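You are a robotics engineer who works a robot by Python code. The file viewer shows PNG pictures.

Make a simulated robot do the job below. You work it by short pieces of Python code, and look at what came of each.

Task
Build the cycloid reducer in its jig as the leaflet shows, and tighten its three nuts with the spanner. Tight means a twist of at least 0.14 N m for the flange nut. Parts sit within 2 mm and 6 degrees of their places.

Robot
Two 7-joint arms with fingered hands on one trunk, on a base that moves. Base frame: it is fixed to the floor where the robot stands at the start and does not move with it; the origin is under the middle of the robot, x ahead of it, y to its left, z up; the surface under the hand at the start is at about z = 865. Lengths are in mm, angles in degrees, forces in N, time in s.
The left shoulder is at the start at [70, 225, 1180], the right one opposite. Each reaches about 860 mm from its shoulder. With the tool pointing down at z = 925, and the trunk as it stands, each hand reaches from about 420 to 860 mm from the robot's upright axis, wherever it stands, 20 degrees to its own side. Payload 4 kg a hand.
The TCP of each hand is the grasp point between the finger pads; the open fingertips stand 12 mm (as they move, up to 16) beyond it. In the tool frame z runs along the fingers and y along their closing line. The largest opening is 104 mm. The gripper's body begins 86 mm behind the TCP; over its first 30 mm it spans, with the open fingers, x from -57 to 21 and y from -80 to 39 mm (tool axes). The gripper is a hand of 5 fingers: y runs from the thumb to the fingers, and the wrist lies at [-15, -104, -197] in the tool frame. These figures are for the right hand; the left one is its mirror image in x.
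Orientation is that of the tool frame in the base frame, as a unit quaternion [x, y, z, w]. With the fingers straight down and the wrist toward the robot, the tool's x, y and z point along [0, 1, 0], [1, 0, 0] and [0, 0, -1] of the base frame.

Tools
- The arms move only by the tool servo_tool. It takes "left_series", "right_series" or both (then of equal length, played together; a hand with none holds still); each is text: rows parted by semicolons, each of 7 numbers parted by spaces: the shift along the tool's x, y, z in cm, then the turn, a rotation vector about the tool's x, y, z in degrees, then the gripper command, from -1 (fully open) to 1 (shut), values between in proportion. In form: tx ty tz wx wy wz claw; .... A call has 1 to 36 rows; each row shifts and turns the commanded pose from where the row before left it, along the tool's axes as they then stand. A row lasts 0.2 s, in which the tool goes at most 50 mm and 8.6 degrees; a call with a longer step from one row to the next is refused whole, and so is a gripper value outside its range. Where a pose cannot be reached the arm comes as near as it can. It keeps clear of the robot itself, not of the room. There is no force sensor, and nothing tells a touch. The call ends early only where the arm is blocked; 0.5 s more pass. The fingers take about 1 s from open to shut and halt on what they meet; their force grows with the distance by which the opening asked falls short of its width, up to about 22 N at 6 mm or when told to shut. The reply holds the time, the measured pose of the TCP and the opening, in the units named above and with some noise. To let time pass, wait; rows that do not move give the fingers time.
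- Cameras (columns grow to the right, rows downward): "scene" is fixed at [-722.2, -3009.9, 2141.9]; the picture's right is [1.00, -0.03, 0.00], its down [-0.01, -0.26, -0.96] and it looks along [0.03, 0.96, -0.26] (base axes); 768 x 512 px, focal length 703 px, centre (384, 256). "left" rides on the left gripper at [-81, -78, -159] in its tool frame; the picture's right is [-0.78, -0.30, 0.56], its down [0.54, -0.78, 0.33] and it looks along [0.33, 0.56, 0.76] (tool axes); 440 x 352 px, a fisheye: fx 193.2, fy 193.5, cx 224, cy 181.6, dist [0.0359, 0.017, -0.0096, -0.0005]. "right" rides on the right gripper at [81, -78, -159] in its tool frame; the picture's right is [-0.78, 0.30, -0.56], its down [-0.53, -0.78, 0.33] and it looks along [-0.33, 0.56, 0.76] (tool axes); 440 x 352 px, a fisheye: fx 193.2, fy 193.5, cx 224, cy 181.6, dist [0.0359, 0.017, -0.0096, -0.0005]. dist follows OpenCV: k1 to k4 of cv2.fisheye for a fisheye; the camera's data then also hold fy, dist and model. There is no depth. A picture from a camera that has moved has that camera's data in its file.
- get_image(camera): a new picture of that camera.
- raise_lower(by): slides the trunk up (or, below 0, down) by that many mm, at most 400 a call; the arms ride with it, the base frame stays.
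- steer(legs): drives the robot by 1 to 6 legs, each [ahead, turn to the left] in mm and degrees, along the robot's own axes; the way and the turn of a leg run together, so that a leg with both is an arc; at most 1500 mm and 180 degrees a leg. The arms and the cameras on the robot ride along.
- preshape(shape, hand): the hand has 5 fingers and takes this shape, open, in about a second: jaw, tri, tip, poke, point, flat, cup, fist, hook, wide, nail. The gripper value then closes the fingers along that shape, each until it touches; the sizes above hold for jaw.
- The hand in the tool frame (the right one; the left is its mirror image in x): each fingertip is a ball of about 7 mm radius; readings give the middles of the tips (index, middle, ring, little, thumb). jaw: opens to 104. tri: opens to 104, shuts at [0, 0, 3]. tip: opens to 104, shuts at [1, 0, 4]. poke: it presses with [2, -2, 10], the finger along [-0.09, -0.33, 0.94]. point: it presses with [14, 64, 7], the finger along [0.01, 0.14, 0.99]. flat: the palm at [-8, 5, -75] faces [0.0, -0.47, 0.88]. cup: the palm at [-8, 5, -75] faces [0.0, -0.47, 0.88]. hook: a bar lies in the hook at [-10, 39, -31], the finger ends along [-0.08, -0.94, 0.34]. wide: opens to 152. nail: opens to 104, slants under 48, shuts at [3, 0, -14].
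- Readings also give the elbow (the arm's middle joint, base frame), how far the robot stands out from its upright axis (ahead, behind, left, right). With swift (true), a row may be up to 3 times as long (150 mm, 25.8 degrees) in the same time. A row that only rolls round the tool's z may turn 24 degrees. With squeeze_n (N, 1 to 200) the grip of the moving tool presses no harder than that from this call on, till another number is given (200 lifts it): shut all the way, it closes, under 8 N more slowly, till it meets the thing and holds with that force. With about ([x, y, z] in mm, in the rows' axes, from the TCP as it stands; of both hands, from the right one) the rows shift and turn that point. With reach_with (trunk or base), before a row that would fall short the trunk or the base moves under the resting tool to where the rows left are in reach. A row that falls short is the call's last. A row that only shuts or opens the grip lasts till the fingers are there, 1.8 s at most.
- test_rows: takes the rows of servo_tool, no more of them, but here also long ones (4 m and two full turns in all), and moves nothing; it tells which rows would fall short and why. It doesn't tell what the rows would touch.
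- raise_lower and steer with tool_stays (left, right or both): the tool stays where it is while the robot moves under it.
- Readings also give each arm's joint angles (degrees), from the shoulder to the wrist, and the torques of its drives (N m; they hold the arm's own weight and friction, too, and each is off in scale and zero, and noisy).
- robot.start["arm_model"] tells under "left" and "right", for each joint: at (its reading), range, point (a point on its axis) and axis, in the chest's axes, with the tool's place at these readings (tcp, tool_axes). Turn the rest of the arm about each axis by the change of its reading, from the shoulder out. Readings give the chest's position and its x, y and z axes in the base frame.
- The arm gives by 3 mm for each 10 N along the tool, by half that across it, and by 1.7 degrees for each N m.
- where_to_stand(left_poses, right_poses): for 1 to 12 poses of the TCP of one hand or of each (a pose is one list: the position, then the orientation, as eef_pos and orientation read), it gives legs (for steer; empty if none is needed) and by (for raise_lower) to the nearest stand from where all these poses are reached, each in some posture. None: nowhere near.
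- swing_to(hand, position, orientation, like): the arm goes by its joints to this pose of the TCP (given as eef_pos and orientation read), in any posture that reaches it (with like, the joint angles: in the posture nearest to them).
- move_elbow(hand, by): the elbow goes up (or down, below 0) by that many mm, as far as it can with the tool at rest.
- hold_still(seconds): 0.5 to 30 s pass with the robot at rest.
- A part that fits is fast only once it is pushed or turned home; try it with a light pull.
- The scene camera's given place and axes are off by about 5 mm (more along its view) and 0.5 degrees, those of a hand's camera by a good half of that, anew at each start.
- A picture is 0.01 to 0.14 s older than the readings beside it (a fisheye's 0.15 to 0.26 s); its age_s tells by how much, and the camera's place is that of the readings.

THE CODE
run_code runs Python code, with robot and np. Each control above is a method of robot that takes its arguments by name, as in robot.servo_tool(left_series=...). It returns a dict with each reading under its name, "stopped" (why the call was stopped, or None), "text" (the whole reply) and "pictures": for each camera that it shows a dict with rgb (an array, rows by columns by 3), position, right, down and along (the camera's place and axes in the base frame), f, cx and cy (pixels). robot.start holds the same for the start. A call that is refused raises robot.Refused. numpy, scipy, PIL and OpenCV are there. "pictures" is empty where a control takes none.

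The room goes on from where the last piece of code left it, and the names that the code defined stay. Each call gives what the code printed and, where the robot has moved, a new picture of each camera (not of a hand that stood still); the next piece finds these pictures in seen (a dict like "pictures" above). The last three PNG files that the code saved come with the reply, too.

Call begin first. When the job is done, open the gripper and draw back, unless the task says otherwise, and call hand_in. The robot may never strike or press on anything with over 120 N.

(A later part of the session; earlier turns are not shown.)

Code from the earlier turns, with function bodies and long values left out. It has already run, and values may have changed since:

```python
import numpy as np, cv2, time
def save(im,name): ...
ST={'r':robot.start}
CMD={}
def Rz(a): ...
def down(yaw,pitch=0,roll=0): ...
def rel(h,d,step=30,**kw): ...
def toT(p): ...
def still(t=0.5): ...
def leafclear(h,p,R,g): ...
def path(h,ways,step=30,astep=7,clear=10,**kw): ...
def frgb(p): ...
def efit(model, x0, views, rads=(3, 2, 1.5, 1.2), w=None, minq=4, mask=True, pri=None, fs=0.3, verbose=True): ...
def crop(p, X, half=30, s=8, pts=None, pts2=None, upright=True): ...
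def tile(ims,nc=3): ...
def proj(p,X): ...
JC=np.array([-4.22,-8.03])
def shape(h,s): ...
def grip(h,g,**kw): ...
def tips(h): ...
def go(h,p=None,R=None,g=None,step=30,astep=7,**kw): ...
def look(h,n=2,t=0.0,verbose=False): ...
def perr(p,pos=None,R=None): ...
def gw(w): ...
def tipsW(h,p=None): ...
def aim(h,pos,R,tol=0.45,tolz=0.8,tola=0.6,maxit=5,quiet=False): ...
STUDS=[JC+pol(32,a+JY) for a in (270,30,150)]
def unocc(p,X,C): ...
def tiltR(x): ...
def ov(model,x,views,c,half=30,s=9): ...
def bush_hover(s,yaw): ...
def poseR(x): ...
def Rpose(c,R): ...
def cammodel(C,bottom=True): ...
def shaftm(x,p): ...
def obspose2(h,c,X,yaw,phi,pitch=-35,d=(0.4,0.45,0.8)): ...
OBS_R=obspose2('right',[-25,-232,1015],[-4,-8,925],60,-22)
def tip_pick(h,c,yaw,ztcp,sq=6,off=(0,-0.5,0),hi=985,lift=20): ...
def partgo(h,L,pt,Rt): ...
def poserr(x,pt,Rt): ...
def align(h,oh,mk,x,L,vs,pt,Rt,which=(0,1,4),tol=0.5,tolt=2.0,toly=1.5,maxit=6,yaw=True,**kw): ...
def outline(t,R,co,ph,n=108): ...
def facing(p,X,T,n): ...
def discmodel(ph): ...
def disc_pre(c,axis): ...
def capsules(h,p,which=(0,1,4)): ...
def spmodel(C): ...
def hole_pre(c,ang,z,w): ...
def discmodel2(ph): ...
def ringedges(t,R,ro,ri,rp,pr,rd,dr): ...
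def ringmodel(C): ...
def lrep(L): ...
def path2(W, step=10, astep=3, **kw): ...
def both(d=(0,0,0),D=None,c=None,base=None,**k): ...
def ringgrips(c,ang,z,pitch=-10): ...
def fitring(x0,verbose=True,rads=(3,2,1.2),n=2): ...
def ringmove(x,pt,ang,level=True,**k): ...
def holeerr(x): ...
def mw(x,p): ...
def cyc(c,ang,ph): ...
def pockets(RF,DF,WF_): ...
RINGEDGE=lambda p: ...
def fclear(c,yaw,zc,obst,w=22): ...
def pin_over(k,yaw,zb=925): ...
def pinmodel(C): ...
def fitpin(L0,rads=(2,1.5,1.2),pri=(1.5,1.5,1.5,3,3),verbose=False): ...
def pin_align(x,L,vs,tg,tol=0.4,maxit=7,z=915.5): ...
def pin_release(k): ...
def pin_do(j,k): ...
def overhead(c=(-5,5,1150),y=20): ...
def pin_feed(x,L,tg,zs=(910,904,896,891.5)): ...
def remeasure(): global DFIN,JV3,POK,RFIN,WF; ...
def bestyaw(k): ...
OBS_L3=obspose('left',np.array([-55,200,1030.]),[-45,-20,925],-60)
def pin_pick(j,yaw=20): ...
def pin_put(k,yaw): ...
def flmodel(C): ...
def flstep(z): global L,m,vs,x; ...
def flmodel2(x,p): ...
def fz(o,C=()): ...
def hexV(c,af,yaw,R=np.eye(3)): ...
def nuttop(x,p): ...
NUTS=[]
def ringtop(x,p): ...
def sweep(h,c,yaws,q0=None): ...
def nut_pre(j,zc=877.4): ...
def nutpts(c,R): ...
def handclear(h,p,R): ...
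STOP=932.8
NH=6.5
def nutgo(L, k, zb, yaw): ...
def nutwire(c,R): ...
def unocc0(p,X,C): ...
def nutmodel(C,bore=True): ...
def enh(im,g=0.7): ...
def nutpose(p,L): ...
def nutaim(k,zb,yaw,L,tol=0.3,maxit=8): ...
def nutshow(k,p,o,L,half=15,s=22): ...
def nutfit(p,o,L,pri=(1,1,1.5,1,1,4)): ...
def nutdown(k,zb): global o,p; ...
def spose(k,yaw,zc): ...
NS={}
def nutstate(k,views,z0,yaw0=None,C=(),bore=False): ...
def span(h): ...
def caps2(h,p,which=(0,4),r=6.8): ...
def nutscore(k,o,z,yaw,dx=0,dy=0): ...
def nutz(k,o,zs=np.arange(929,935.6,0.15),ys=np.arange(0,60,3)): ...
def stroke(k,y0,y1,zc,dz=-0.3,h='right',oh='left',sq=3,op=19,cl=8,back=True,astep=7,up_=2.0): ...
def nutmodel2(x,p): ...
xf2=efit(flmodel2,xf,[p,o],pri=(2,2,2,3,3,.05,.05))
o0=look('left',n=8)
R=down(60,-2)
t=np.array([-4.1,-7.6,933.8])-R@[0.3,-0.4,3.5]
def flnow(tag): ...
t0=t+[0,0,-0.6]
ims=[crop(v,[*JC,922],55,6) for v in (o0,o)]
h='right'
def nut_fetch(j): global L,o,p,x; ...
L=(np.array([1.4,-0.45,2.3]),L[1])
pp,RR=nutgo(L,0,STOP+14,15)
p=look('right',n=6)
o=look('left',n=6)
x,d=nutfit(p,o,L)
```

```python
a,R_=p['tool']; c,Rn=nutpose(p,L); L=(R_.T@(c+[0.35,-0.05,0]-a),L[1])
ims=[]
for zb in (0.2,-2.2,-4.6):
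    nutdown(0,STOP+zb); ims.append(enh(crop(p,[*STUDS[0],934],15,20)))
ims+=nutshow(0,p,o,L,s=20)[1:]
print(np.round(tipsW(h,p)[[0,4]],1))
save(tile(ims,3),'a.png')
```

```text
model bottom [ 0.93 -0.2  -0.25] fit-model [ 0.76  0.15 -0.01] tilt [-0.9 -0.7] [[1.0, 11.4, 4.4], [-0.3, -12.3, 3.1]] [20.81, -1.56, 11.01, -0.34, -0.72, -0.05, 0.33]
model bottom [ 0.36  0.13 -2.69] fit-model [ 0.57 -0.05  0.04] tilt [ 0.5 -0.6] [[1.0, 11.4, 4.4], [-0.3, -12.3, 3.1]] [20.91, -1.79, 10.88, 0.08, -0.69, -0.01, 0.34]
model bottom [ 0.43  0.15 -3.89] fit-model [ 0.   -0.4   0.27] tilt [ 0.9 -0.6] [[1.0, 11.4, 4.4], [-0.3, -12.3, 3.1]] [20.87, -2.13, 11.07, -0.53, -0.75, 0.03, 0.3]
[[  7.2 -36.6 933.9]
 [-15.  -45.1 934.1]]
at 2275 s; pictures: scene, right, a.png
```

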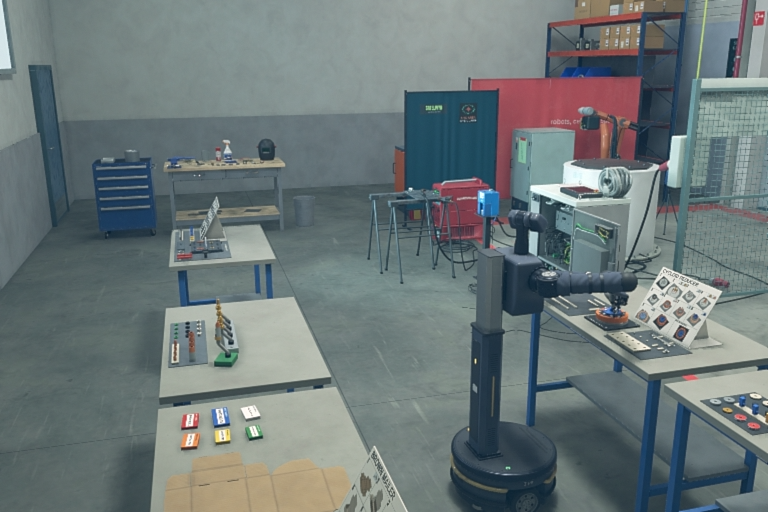

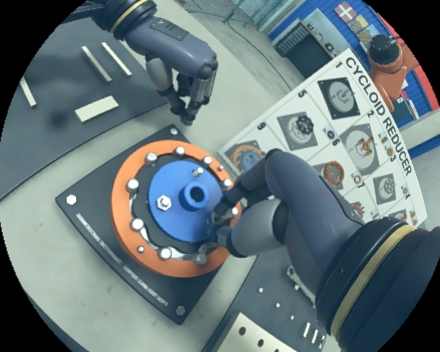

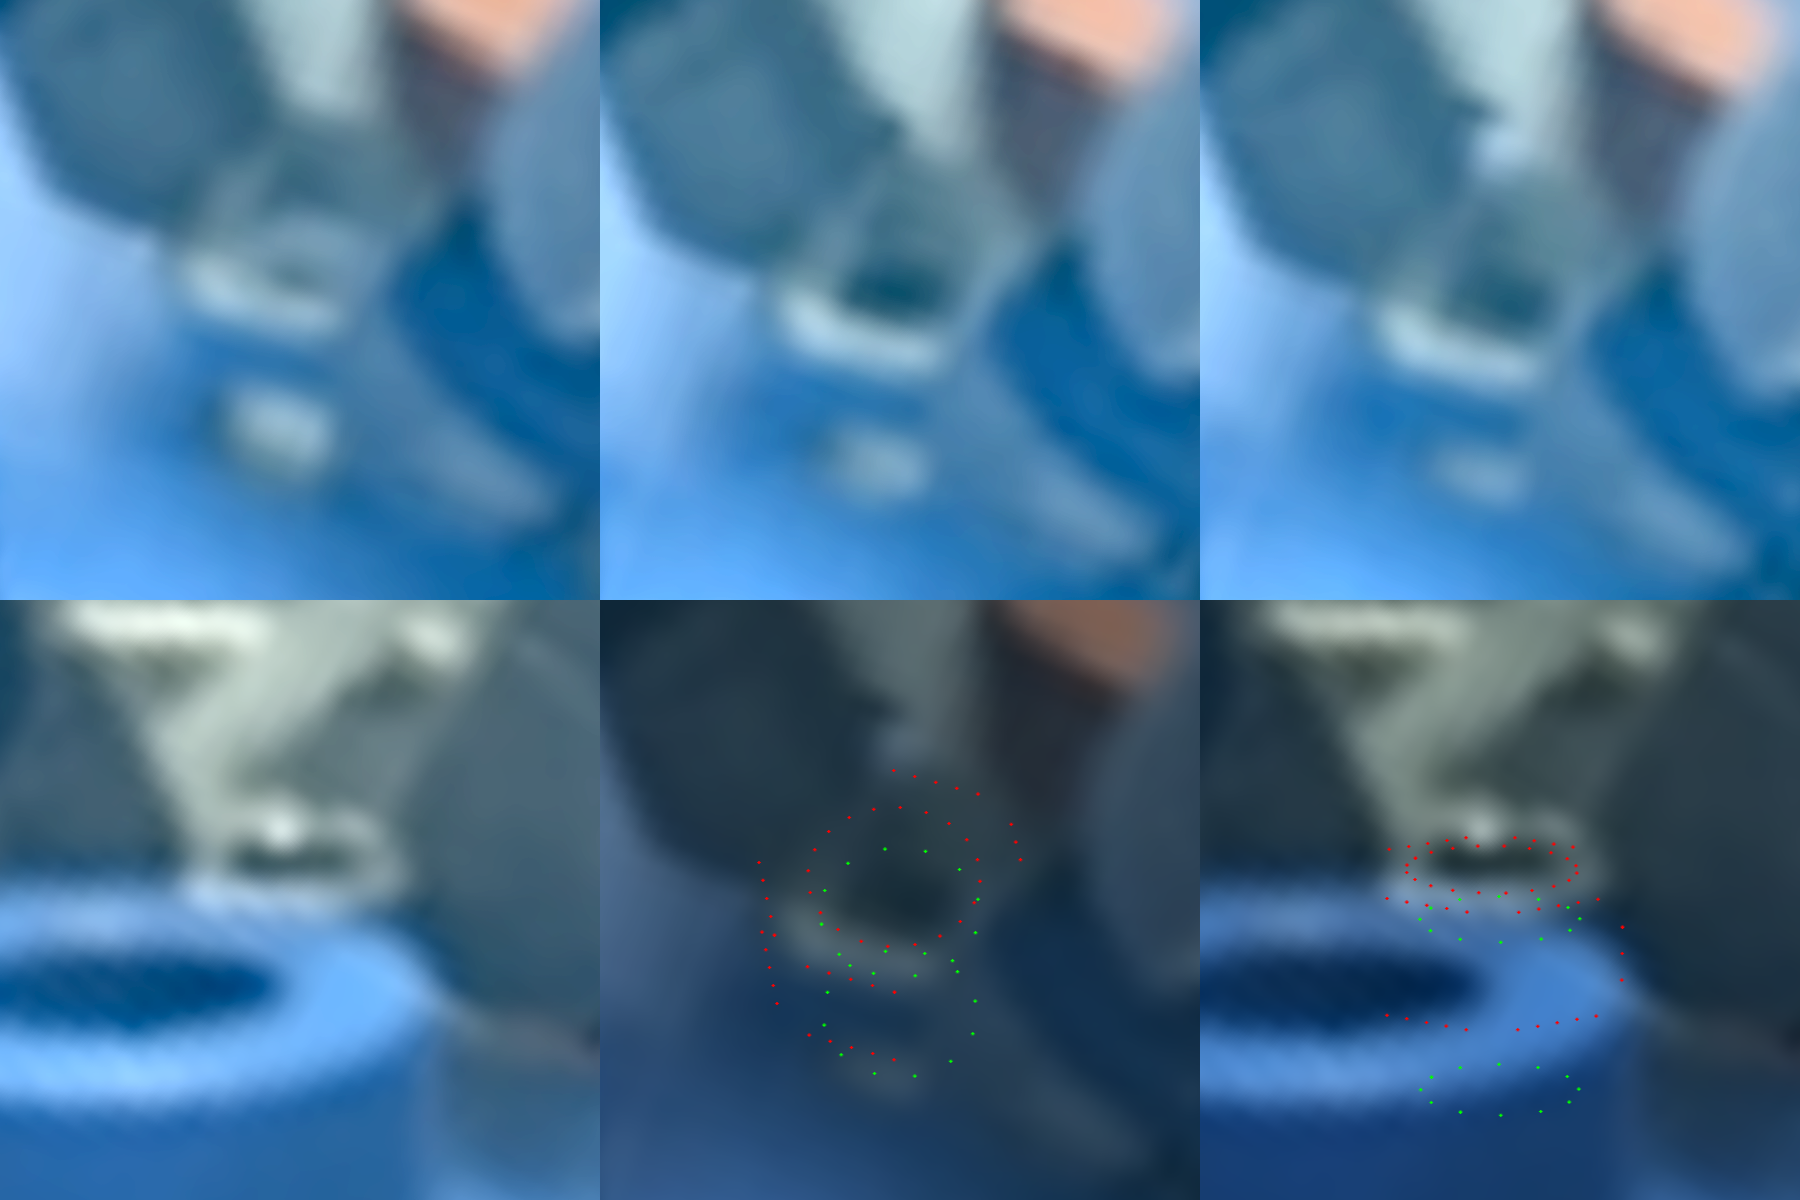

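```python
def nut_start(k,yaw0,dyaw):
    global p
    c,Rn=nutpose(p,L); a,R_=p['tool']; CMD[h]=p['tool']; ax=np.r_[STUDS[k],0]
    a1=a+np.r_[np.array(STUDS[k])-c[:2],0]+[0,0,(STOP-5.1)-(c[2]-NH)]
    go(h,a1,step=1.0); D=Rz(dyaw); go(h,ax+D@(a1-ax)-[0,0,0.2],D@R_,astep=5); print(tips(h)[[0,4]].tolist())
    grip(h,gw(19)); still(); print(span(h)); rel(h,[0,0,14],step=3); rel(h,[0,0,25]); p=look(h,t=0.5,n=4)
nut_start(0,15,-55)
o=look('left',n=4); save(tile([enh(crop(v,[*STUDS[0],931],15,22)) for v in (p,o)],2),'b.png')
path(h,[([0,-150,990],down(30)),([4,-400,985],down(80))])
nut_fetch(2)
```

```text
[[0.8, 12.2, 4.9], [0.6, -11.7, 2.7]]
34.599999999999994
aim right 2 [-0.37  0.24  0.46] [ 0.22 -0.27  0.16]
aim right 0 [ 0.29 -0.03 -0.34] [ 0.23 -0.26  0.18]
at [-0.578  0.246  0.074] [ 0.217 -0.306  0.16 ]
[[ -0.4  19.1 877.7]
 [  0.4 -18.3 877.6]]
9.4 [[1.3, 12.0, 4.0], [-0.3, -12.1, 3.1]]
L from pick [-0.31 -0.45  1.29]
aim right 0 [ 0.84 -0.59 -0.58] [ 0.18  0.18 -0.09]
[0.35 0.56 1.37] [  3.1   0.7 -70.2] in 0.76
[ 0.89 -0.21  1.1 ] [  2.2   2.7 -74.8] in 0.76
at 2323 s; pictures: scene, right, b.png, a.png
```

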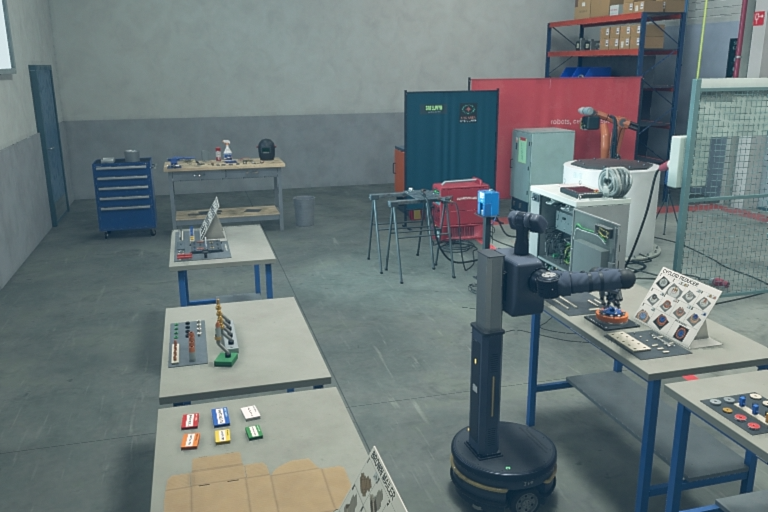

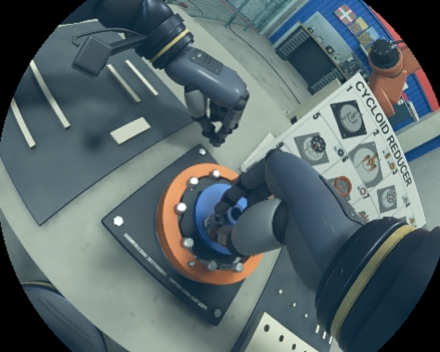

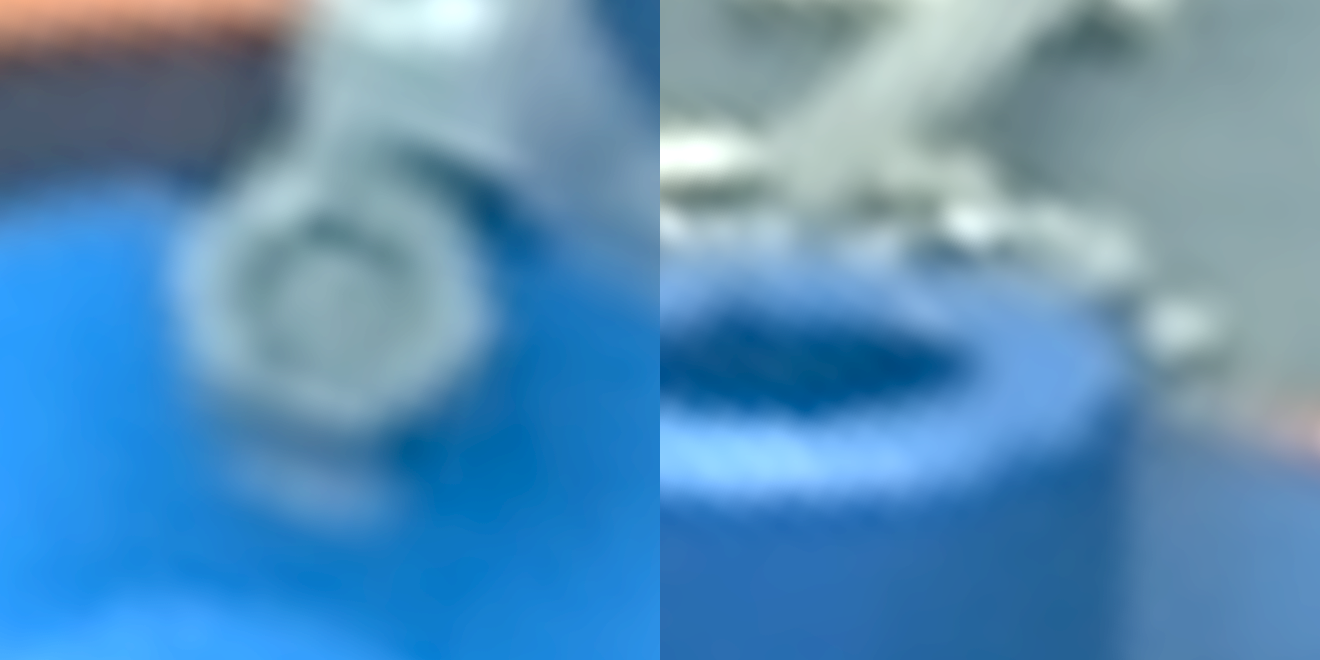

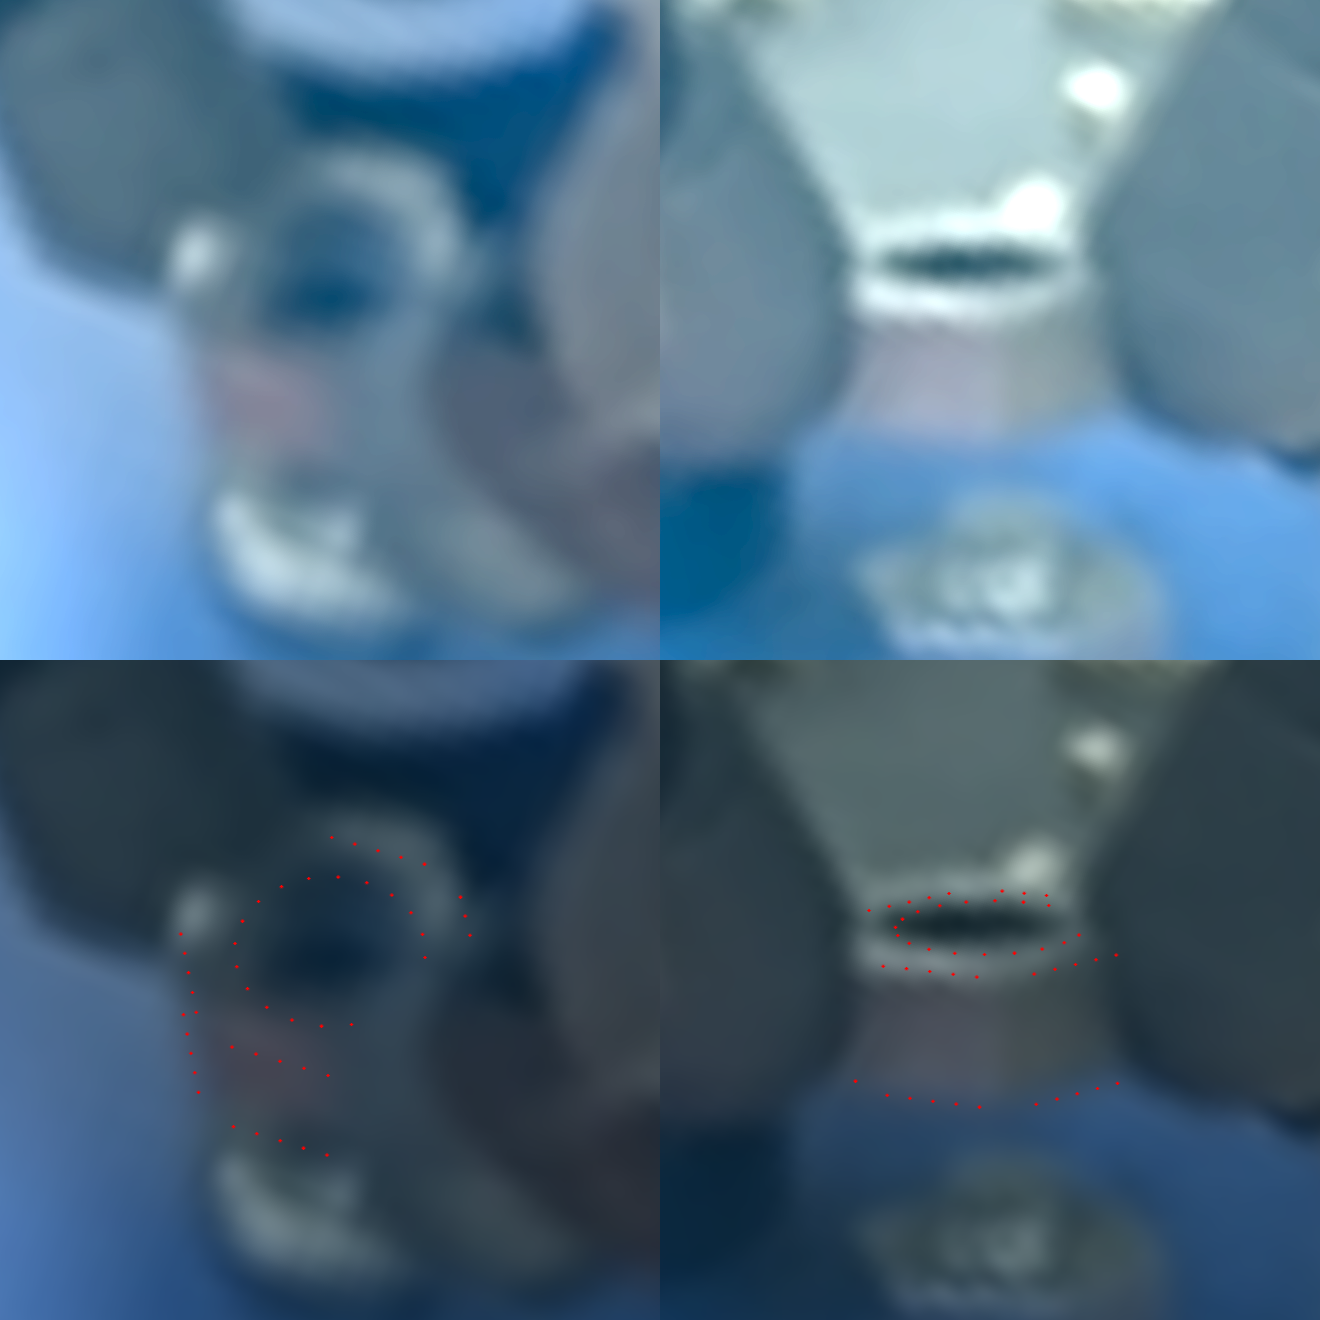

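```python
def gscore(m,x,views):
    tot=0
    for v in views:
        X,T,_,U=m(x,v); X,T=X[U],T[U]; u=proj(v,X); t=proj(v,X+0.05*T)-u; t/=np.maximum(np.linalg.norm(t,axis=1,keepdims=True),1e-9); n=np.stack([-t[:,1],t[:,0]],1)
        f=lambda m_:cv2.remap(frgb(v),m_[None,:,0].astype(np.float32),m_[None,:,1].astype(np.float32),cv2.INTER_CUBIC)[0]
        tot+=np.mean(np.sqrt(np.linalg.norm(f(u+0.5*n)-f(u-0.5*n),axis=1)))
    return tot
def nutfit2(p,o,L):
    c,Rn=nutpose(p,L); m=nutmodel(caps2('right',p)); a,R_=p['tool']; out=[]
    for dx in (-1.2,0,1.2):
        for dy in (-1,0,1):
            x=efit(m,Rpose(c+R_@[dx,dy,0],Rn),[p,o],rads=(1.2,1.0),mask=False,pri=(1,1,1,1,1,4),minq=2.5,verbose=False); out.append((gscore(m,x,[p,o]),x))
    out.sort(key=lambda t:-t[0])
    for s_,x in out[:4]: print('%.2f'%s_,np.round(R_.T@(x[:3]-a),2),np.round(x[3:],1))
    return out[0][1],m
x,m=nutfit2(p,o,L); c=x[:3]
save(tile(ov(m,x,[p,o],c-[0,0,3],15,22),2),'a.png')
```

```text
11.55 [-0.44  1.86  1.63] [  1.8   1.2 -74.6]
11.43 [-0.35  1.67  1.58] [  1.6   1.2 -74.1]
10.99 [-1.65  0.41  1.96] [  1.8   1.7 -74.1]
10.95 [-1.69  0.41  1.98] [  1.7   1.5 -73.6]
at 2323 s; pictures: a.png
```

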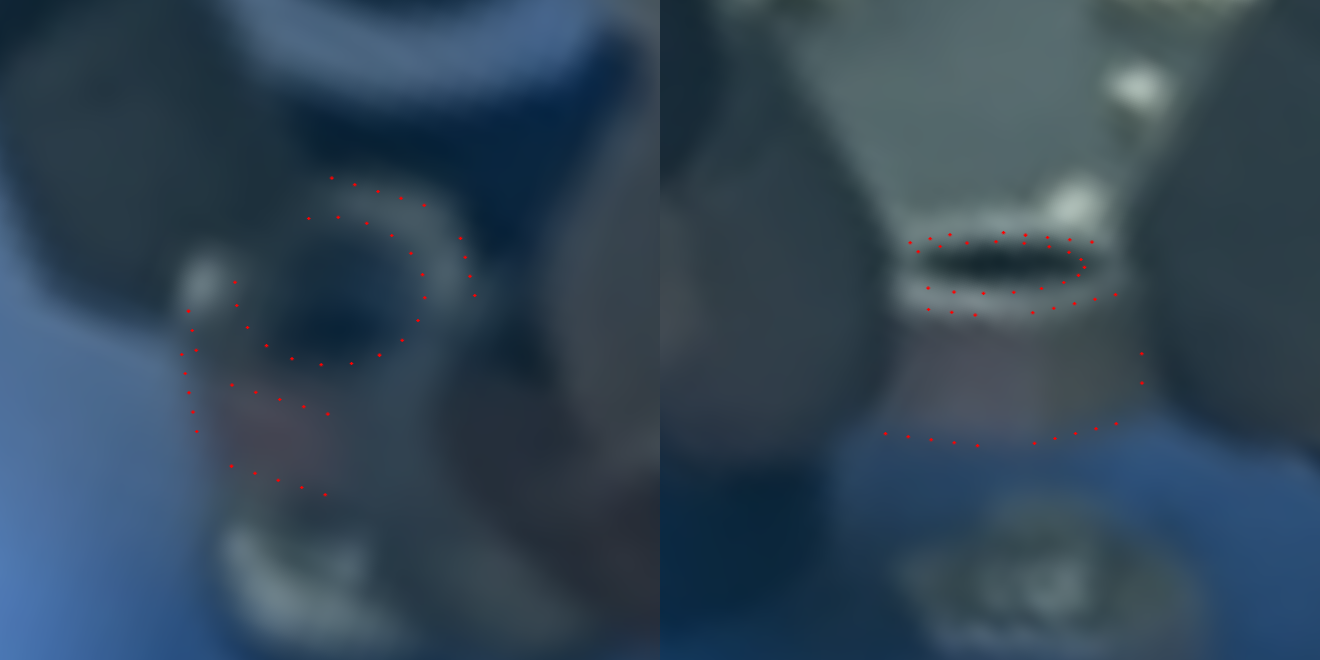

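```python
a,R_=p['tool']; L=(np.array([-1.0,1.05,1.8]),R_.T@poseR(np.r_[x[:3],x[3:5]*0.5,x[5]]))
pp,RR=nutgo(L,1,STOP+14,-13); print(leafclear(h,pp,RR,1)); path(h,[(CMD[h][0]+[0,0,14],None,None,5),(pp,RR,None,10)],astep=5)
p=nutaim(1,STOP+2.5,-13,L,tol=0.45); p=look('right',n=6); o=look('left',n=6); x,m=nutfit2(p,o,L); print(tips(h)[[0,4]].tolist())
save(tile(nutshow(1,p,o,L),2),'a.png')
```

```text
120.33845039834104
nutaim 5 [ 0.02 -0.16 -0.47] ang 0.2
8.47 [-0.17  1.7   1.38] [  -0.5    0.1 -105.6]
8.46 [-0.21  1.8   1.53] [  -1.2    0.  -105.6]
8.45 [-0.2   1.76  1.52] [  -0.9    0.  -104.9]
8.41 [-0.14  1.65  1.36] [  -0.5    0.  -104.7]
[[0.5, 12.4, 3.8], [-0.2, -10.9, 1.9]]
at 2342 s; pictures: scene, right, a.png
```

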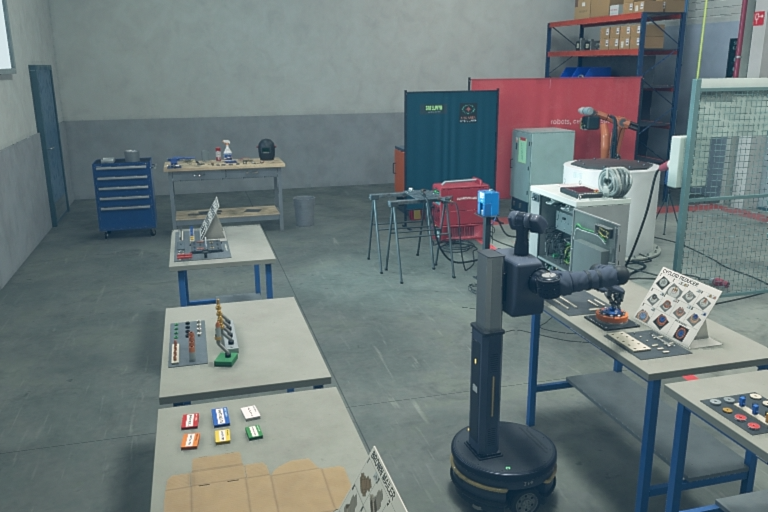

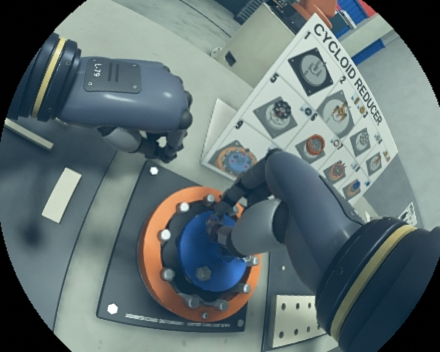

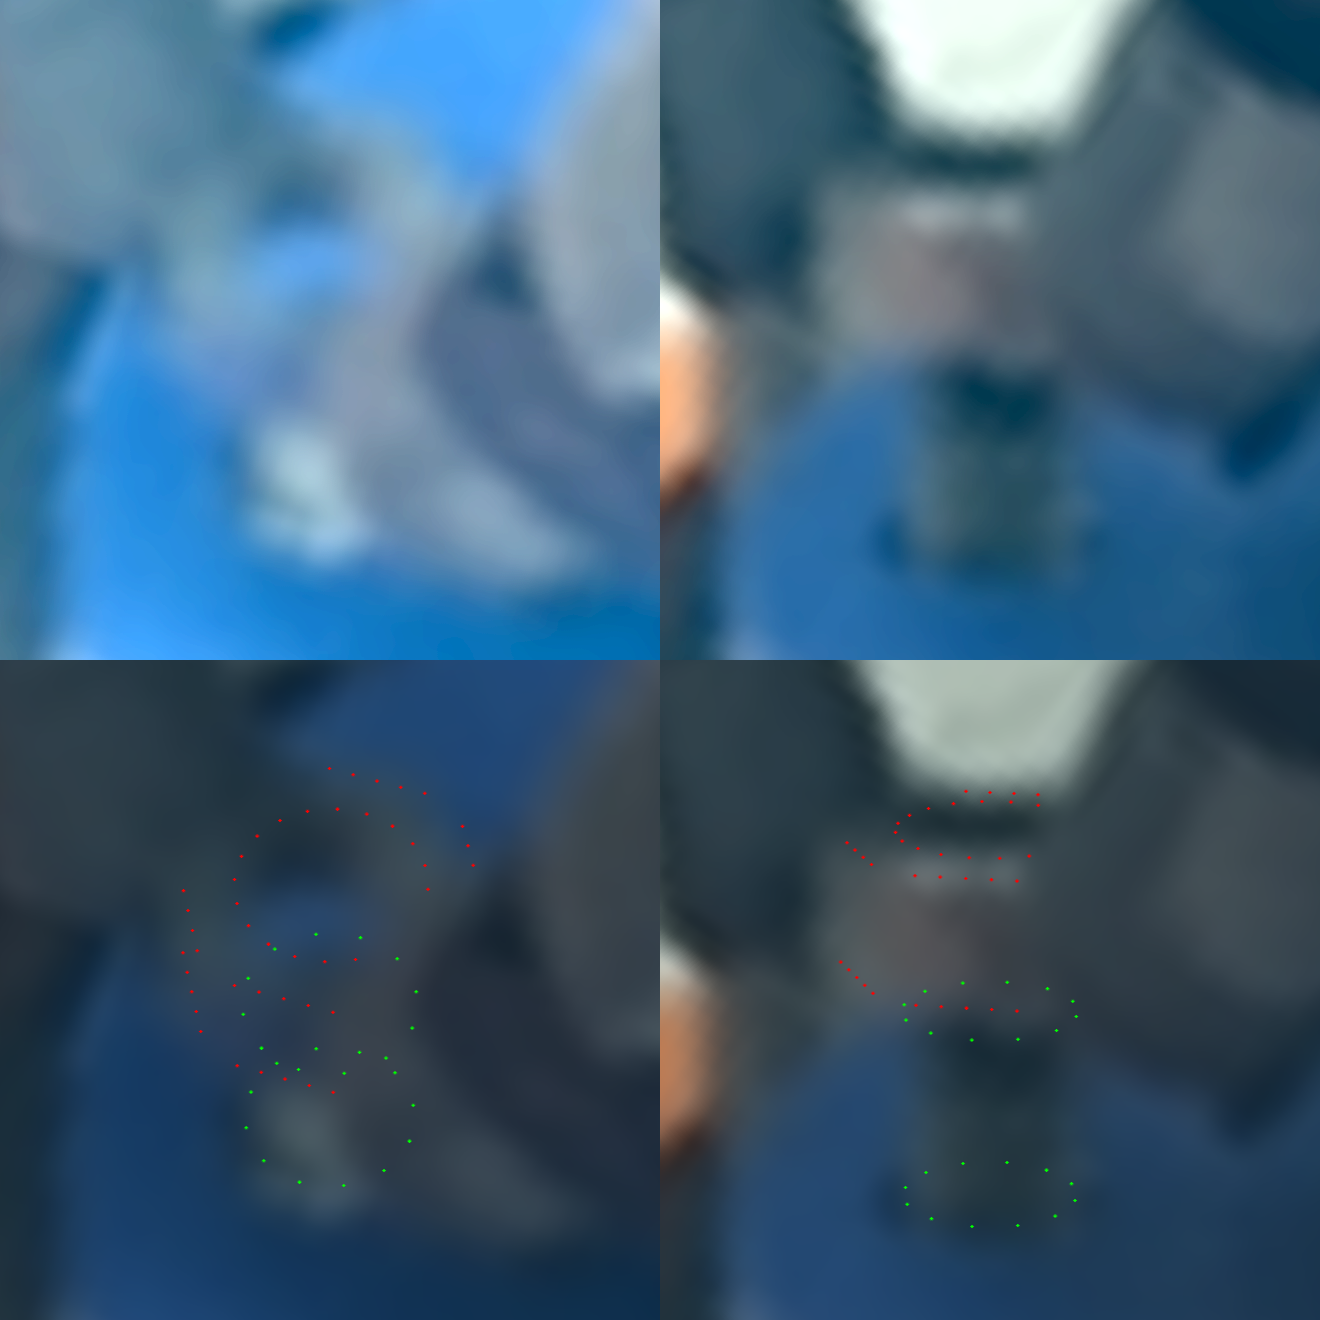

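```python
L=(np.array([-0.3,1.65,1.5]),L[1])
ims=[]
p=nutaim(1,STOP+1.5,-13,L,tol=0.5,maxit=4)
for zb in (-0.5,-2.4,-4.2):
    nutdown(1,STOP+zb); ims.append(enh(crop(o,[*STUDS[1],934],15,14)))
ims+=nutshow(1,p,o,L,s=14)[0:1]+nutshow(1,p,o,L,s=14)[2:]
print(np.round(tipsW(h,p)[[0,4]],1))
save(tile(ims,3),'a.png')
```

```text
nutaim 1 [-0.37 -0.23 -0.41] ang 0.2
model bottom [ 0.94 -0.24 -0.67] fit-model [-0.45  0.93  0.61] tilt [-1.1 -0.8] [[0.5, 12.4, 3.8], [0.7, -12.0, 3.5]] [22.22, -1.28, 10.31, -0.52, -0.87, -0.23, 0.36]
model bottom [ 0.49  0.85 -1.89] fit-model [-0.25  0.46  0.11] tilt [-1.9  0.4] [[0.5, 12.4, 3.8], [0.7, -12.0, 3.5]] [22.0, -1.87, 10.48, -0.3, -0.8, -0.17, 0.38]
model bottom [-0.18 -0.68 -4.61] fit-model [-0.07  1.04  0.03] tilt [0.4 1.1] [[-0.1, 12.9, 3.8], [1.0, -10.9, 3.3]] [22.2, -1.94, 10.36, -0.3, -0.58, -0.32, 0.36]
[[ 34.6   5.3 933.1]
 [ 11.4  10.6 932.1]]
at 2358 s; pictures: scene, right, a.png
```

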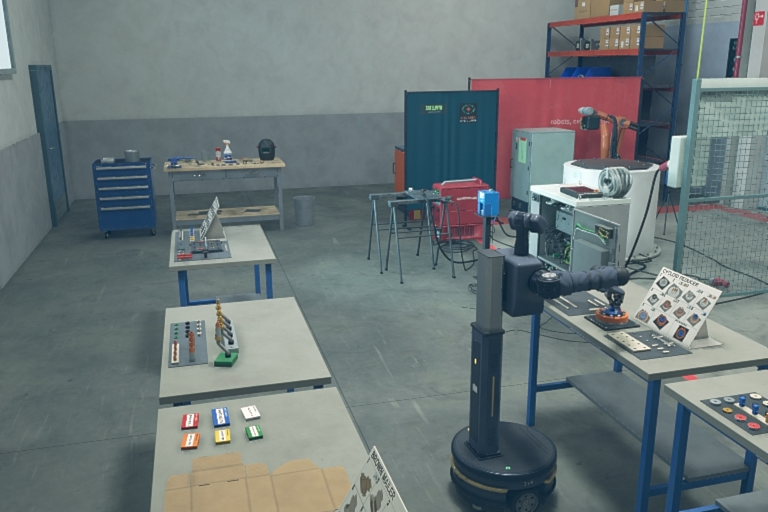

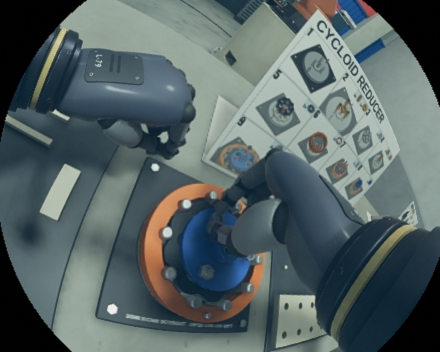

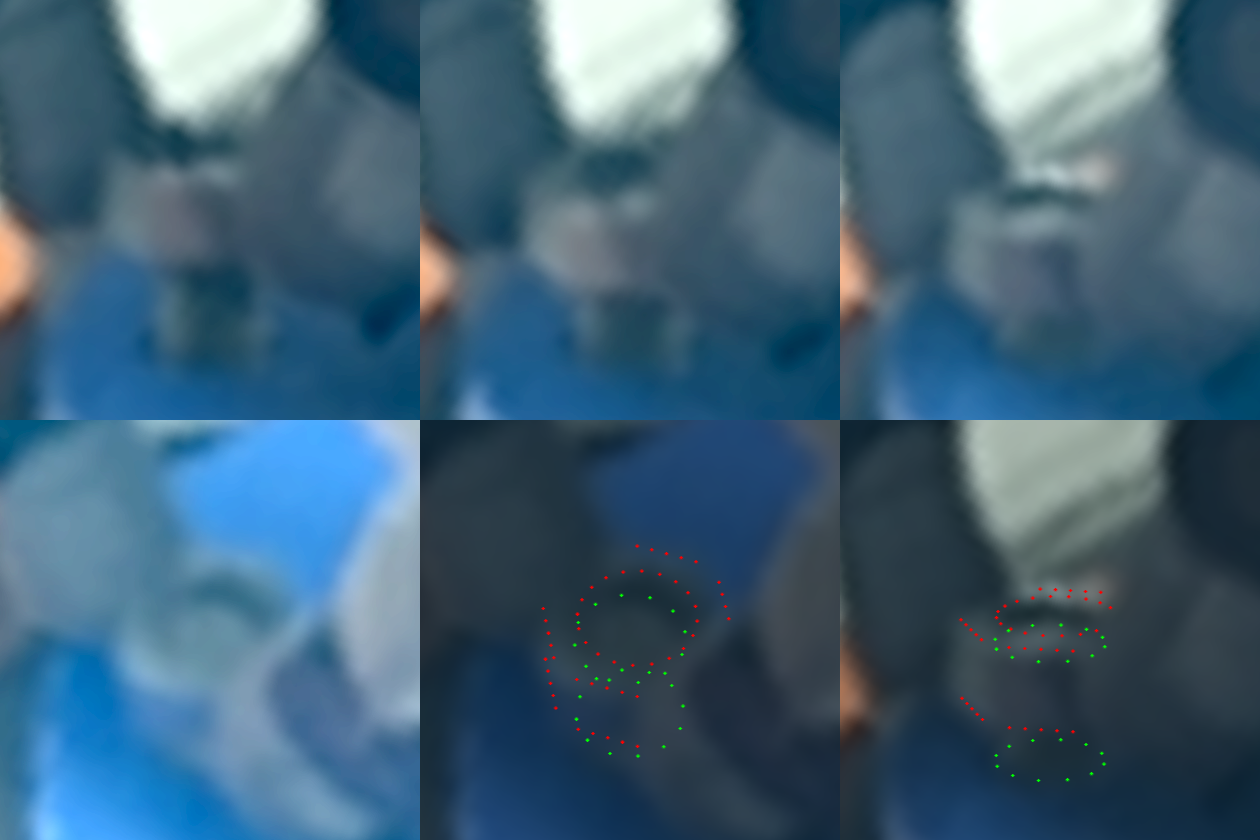

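```python
c,Rn=nutpose(p,L); a,R_=p['tool']; CMD[h]=p['tool']; ax=np.r_[STUDS[1],0]
a1=a+np.r_[np.array(STUDS[1])-c[:2],0]*0.6; D=Rz(-40); go(h,ax+D@(a1-ax),D@R_,astep=4); print(tips(h)[[0,4]].tolist())
rel(h,[0,0,0.0]); grip(h,gw(20)); still(); print(span(h)); rel(h,[0,0,14],step=3); rel(h,[0,0,35]); p=look(h,t=0.5,n=4); o=look('left',n=4)
print(nutz(1,o,zs=np.arange(933,936,0.15)))
ims=[crop(v,[*JC,926],55,6) for v in (p,o)]
path(h,[([-30,-130,1010],down(20),1),(OBS_R[0]+[-70,-50,50],OBS_R[1])])
OBS_R2=(OBS_R[0]+[-15,25,-20],OBS_R[1]); print(handclear('right',*OBS_R2))
go(h,*OBS_R2,step=15); o=look('right',t=0.5,n=4,verbose=True); print(o['position'],toT(ST['r']['right_elbow']))
print(nutz(0,o,zs=np.arange(933,936,0.15)),nutz(1,o,zs=np.arange(933,936,0.15)))
ims.append(crop(o,[*JC,926],55,6)); save(tile(ims,2),'a.png')
```

```text
[[-0.1, 12.9, 3.8], [0.2, -10.0, 3.6]]
34.5
(np.float64(934.2028616950589), np.float64(54.96586618284785), np.float64(3.4682690868417425))
(952.7, 61.2, 37.1)
loc 1159 pts 25 edges 135 med 0.16 in 0.85 d [-0.08  0.37 -0.9  -0.02  0.06 -0.1 ] sd [0.2  0.16 0.16]
[ -40.793 -207.335  998.013] [-254.397 -419.723 1043.7  ]
(np.float64(934.4188594931859), np.float64(55.300455663013075), np.float64(4.462199751787804)) (np.float64(933.9907825638244), np.float64(12.46347613054513), np.float64(2.8022338620391825))
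at 2379 s; pictures: scene, right, a.png
```

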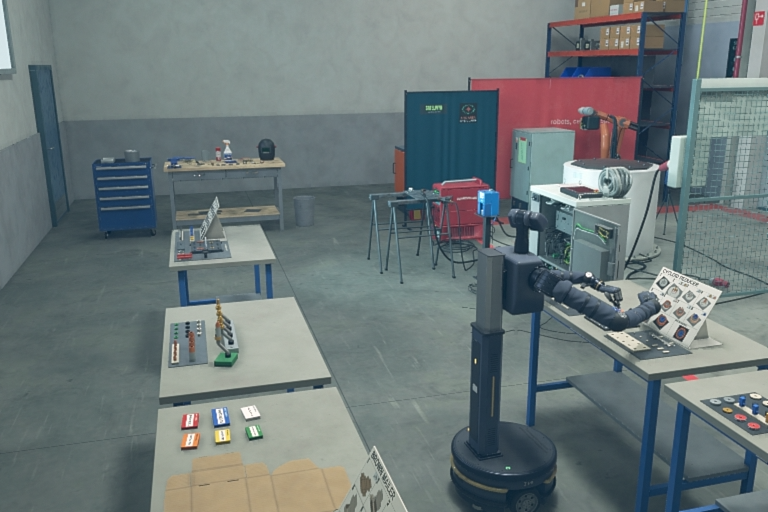

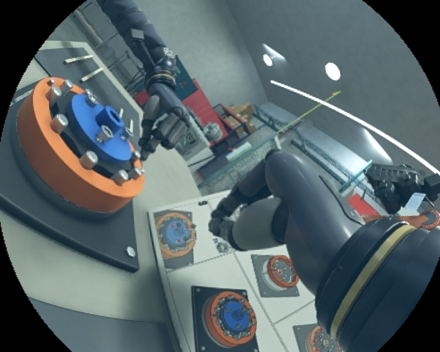

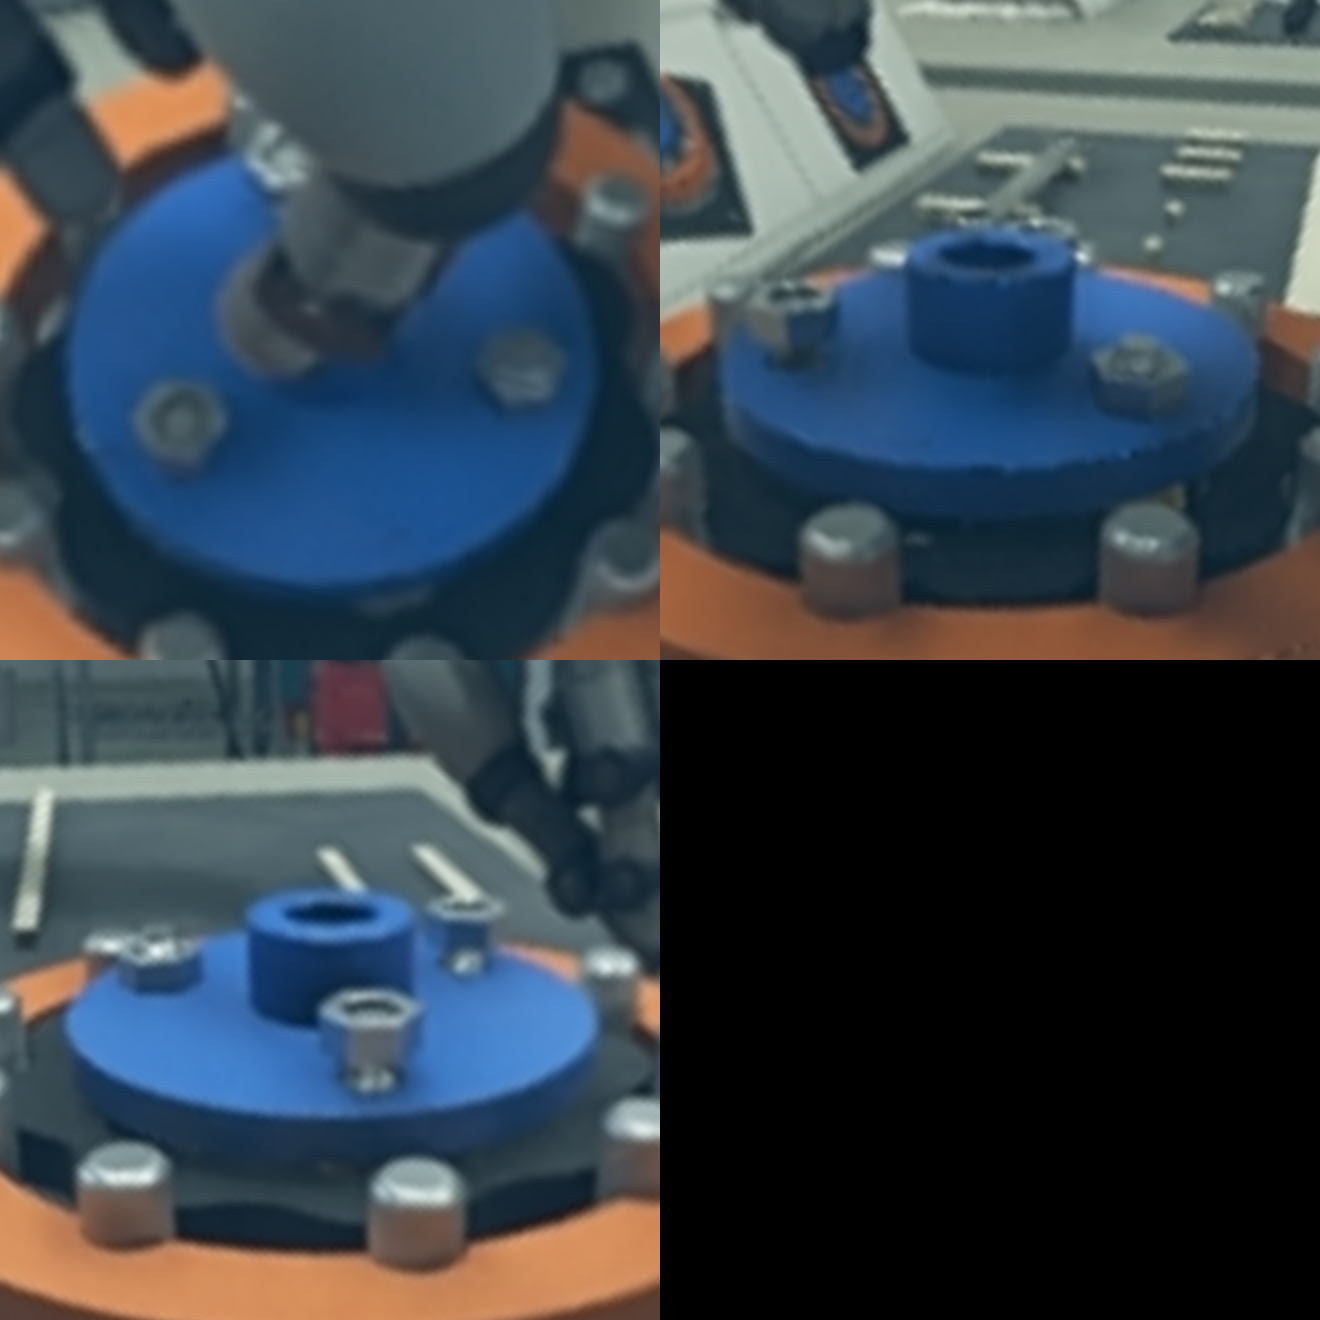

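```python
h='left'; TOFF=np.array([-3.3,-0.6,-14.2])
pp,RR=spose(0,32,975)
path(h,[(OBS_L3[0]+[0,0,30],OBS_L3[1],None,12),([20,90,1000],down(10)),(pp+[0,0,35],RR)])
shape(h,'nail'); grip(h,gw(19),squeeze_n=3); still(); print(tips(h).tolist())
pp,RR=spose(0,32,950); go(h,pp,RR,step=10); aim(h,pp,RR,tol=1,tolz=1.2,maxit=3)
pp,RR=spose(0,32,936); go(h,pp,RR,step=3)
NS[0]=934.4; ims=[]
for i in range(4): ims+=stroke(0,32,-36,max(931.3,NS[0]-2.3),h='left',oh='right')
save(tile(ims,4),'a.png')
```

```text
[[-2.8, 16.9, -13.9], [9.1, -3.4, -46.8], [24.8, -7.0, -55.1], [35.7, -7.8, -61.7], [-1.4, -17.8, -14.6]]
aim left 1 [ 0.12  0.59 -0.35] [ 0.19 -0.08  0.11]
stroke e0 [-0.7 -0.1 -0.1] e1 [ 0.6 -0.5 -0.5] span 25.4 25.0 33.3 | nut top 933.79 yaw 6 q 3.52
stroke e0 [-0.6  0.6 -0.3] e1 [ 0.4 -1.5  0.1] span 24.4 24.9 34.3 | nut top 933.43 yaw 7 q 3.60
stroke e0 [-0.   0.4  0.2] e1 [-0.5 -0.5 -2.4] span 23.8 22.6 35.1 | nut top 933.39 yaw 8 q 3.65
stroke e0 [-0.7  0.3  0.2] e1 [-0.3 -1.4 -0.5] span 24.0 24.2 34.9 | nut top 933.38 yaw 8 q 4.17
at 2439 s; pictures: scene, left, a.png
```

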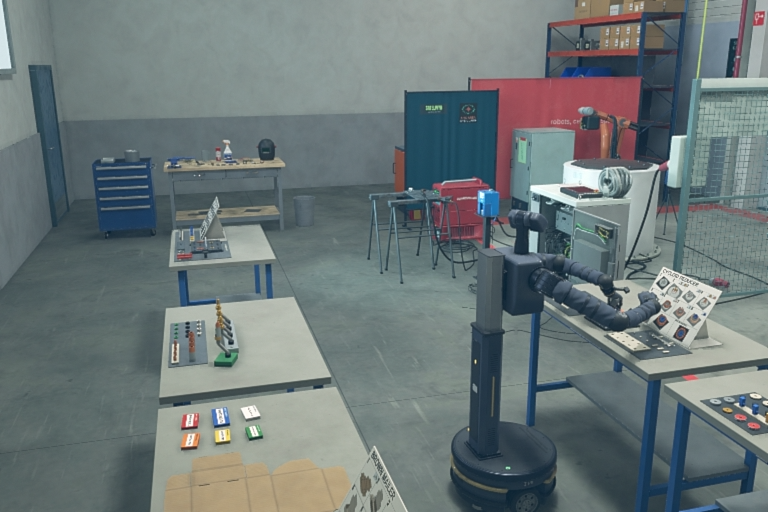

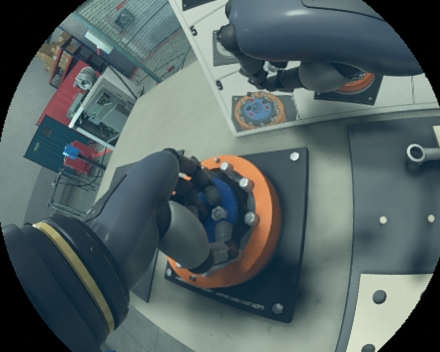

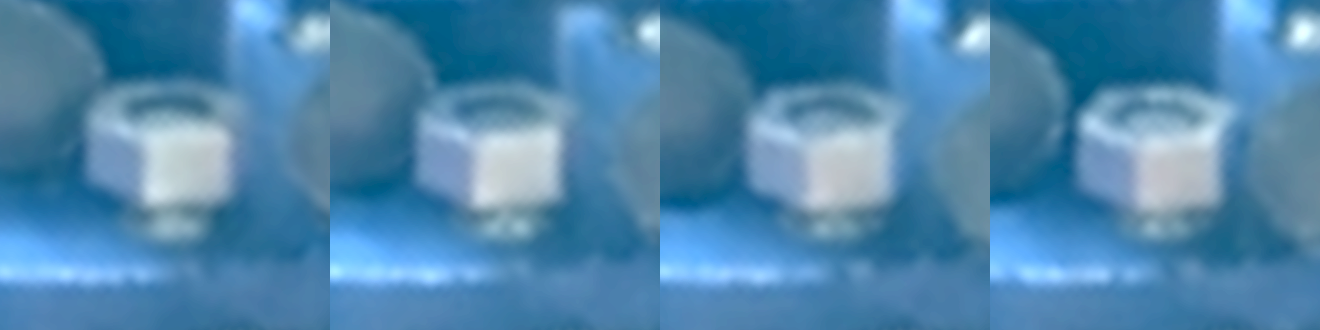

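```python
ims=[]; t0=time.time()
for i in range(10): ims+=stroke(0,32,-36,max(931.3,NS[0]-2.0),h='left',oh='right')
save(tile(ims,4),'a.png'); print(time.time()-t0)
```

```text
stroke e0 [-0.5 -0.4 -0. ] e1 [ 0.9  0.8 -0.6] span 26.3 25.4 34.0 | nut top 933.28 yaw 6 q 3.86
stroke e0 [ 0.4 -0.1  0.3] e1 [-1.6 -2.4 -1. ] span 23.3 24.2 34.3 | nut top 932.75 yaw 4 q 3.72
stroke e0 [-0.   0.1  0.2] e1 [ 0.  -0.9 -0.8] span 24.8 23.3 34.7 | nut top 932.50 yaw 2 q 3.17
stroke e0 [-0.3 -0.4 -0. ] e1 [1.  1.6 0.7] span 27.3 25.1 34.8 | nut top 932.13 yaw 6 q 3.21
stroke e0 [-0.1 -0.5  0.3] e1 [ 0.2 -0.4 -0.4] span 24.6 24.5 35.4 | nut top 932.28 yaw 9 q 3.91
stroke e0 [-0.4  0.   0.7] e1 [-0.2  0.7 -1.1] span 25.6 25.6 33.8 | nut top 931.95 yaw 9 q 3.83
stroke e0 [0.  0.  0.4] e1 [ 1.1 -0.  -0.7] span 25.1 23.8 35.3 | nut top 931.67 yaw 7 q 3.74
stroke e0 [-0.  -0.4  0.2] e1 [ 0.1  0.7 -1. ] span 25.4 24.3 33.6 | nut top 931.31 yaw 7 q 3.55
stroke e0 [-0.2 -0.3  0.3] e1 [ 0.3 -0.7 -1.3] span 26.1 24.4 34.7 | nut top 931.48 yaw 5 q 3.89
stroke e0 [ 0.2 -0.4  0. ] e1 [-0.  -1.7 -1.2] span 27.1 24.9 34.5 | nut top 931.19 yaw 5 q 3.53
337.4906487464905
at 2555 s; pictures: scene, a.png
```

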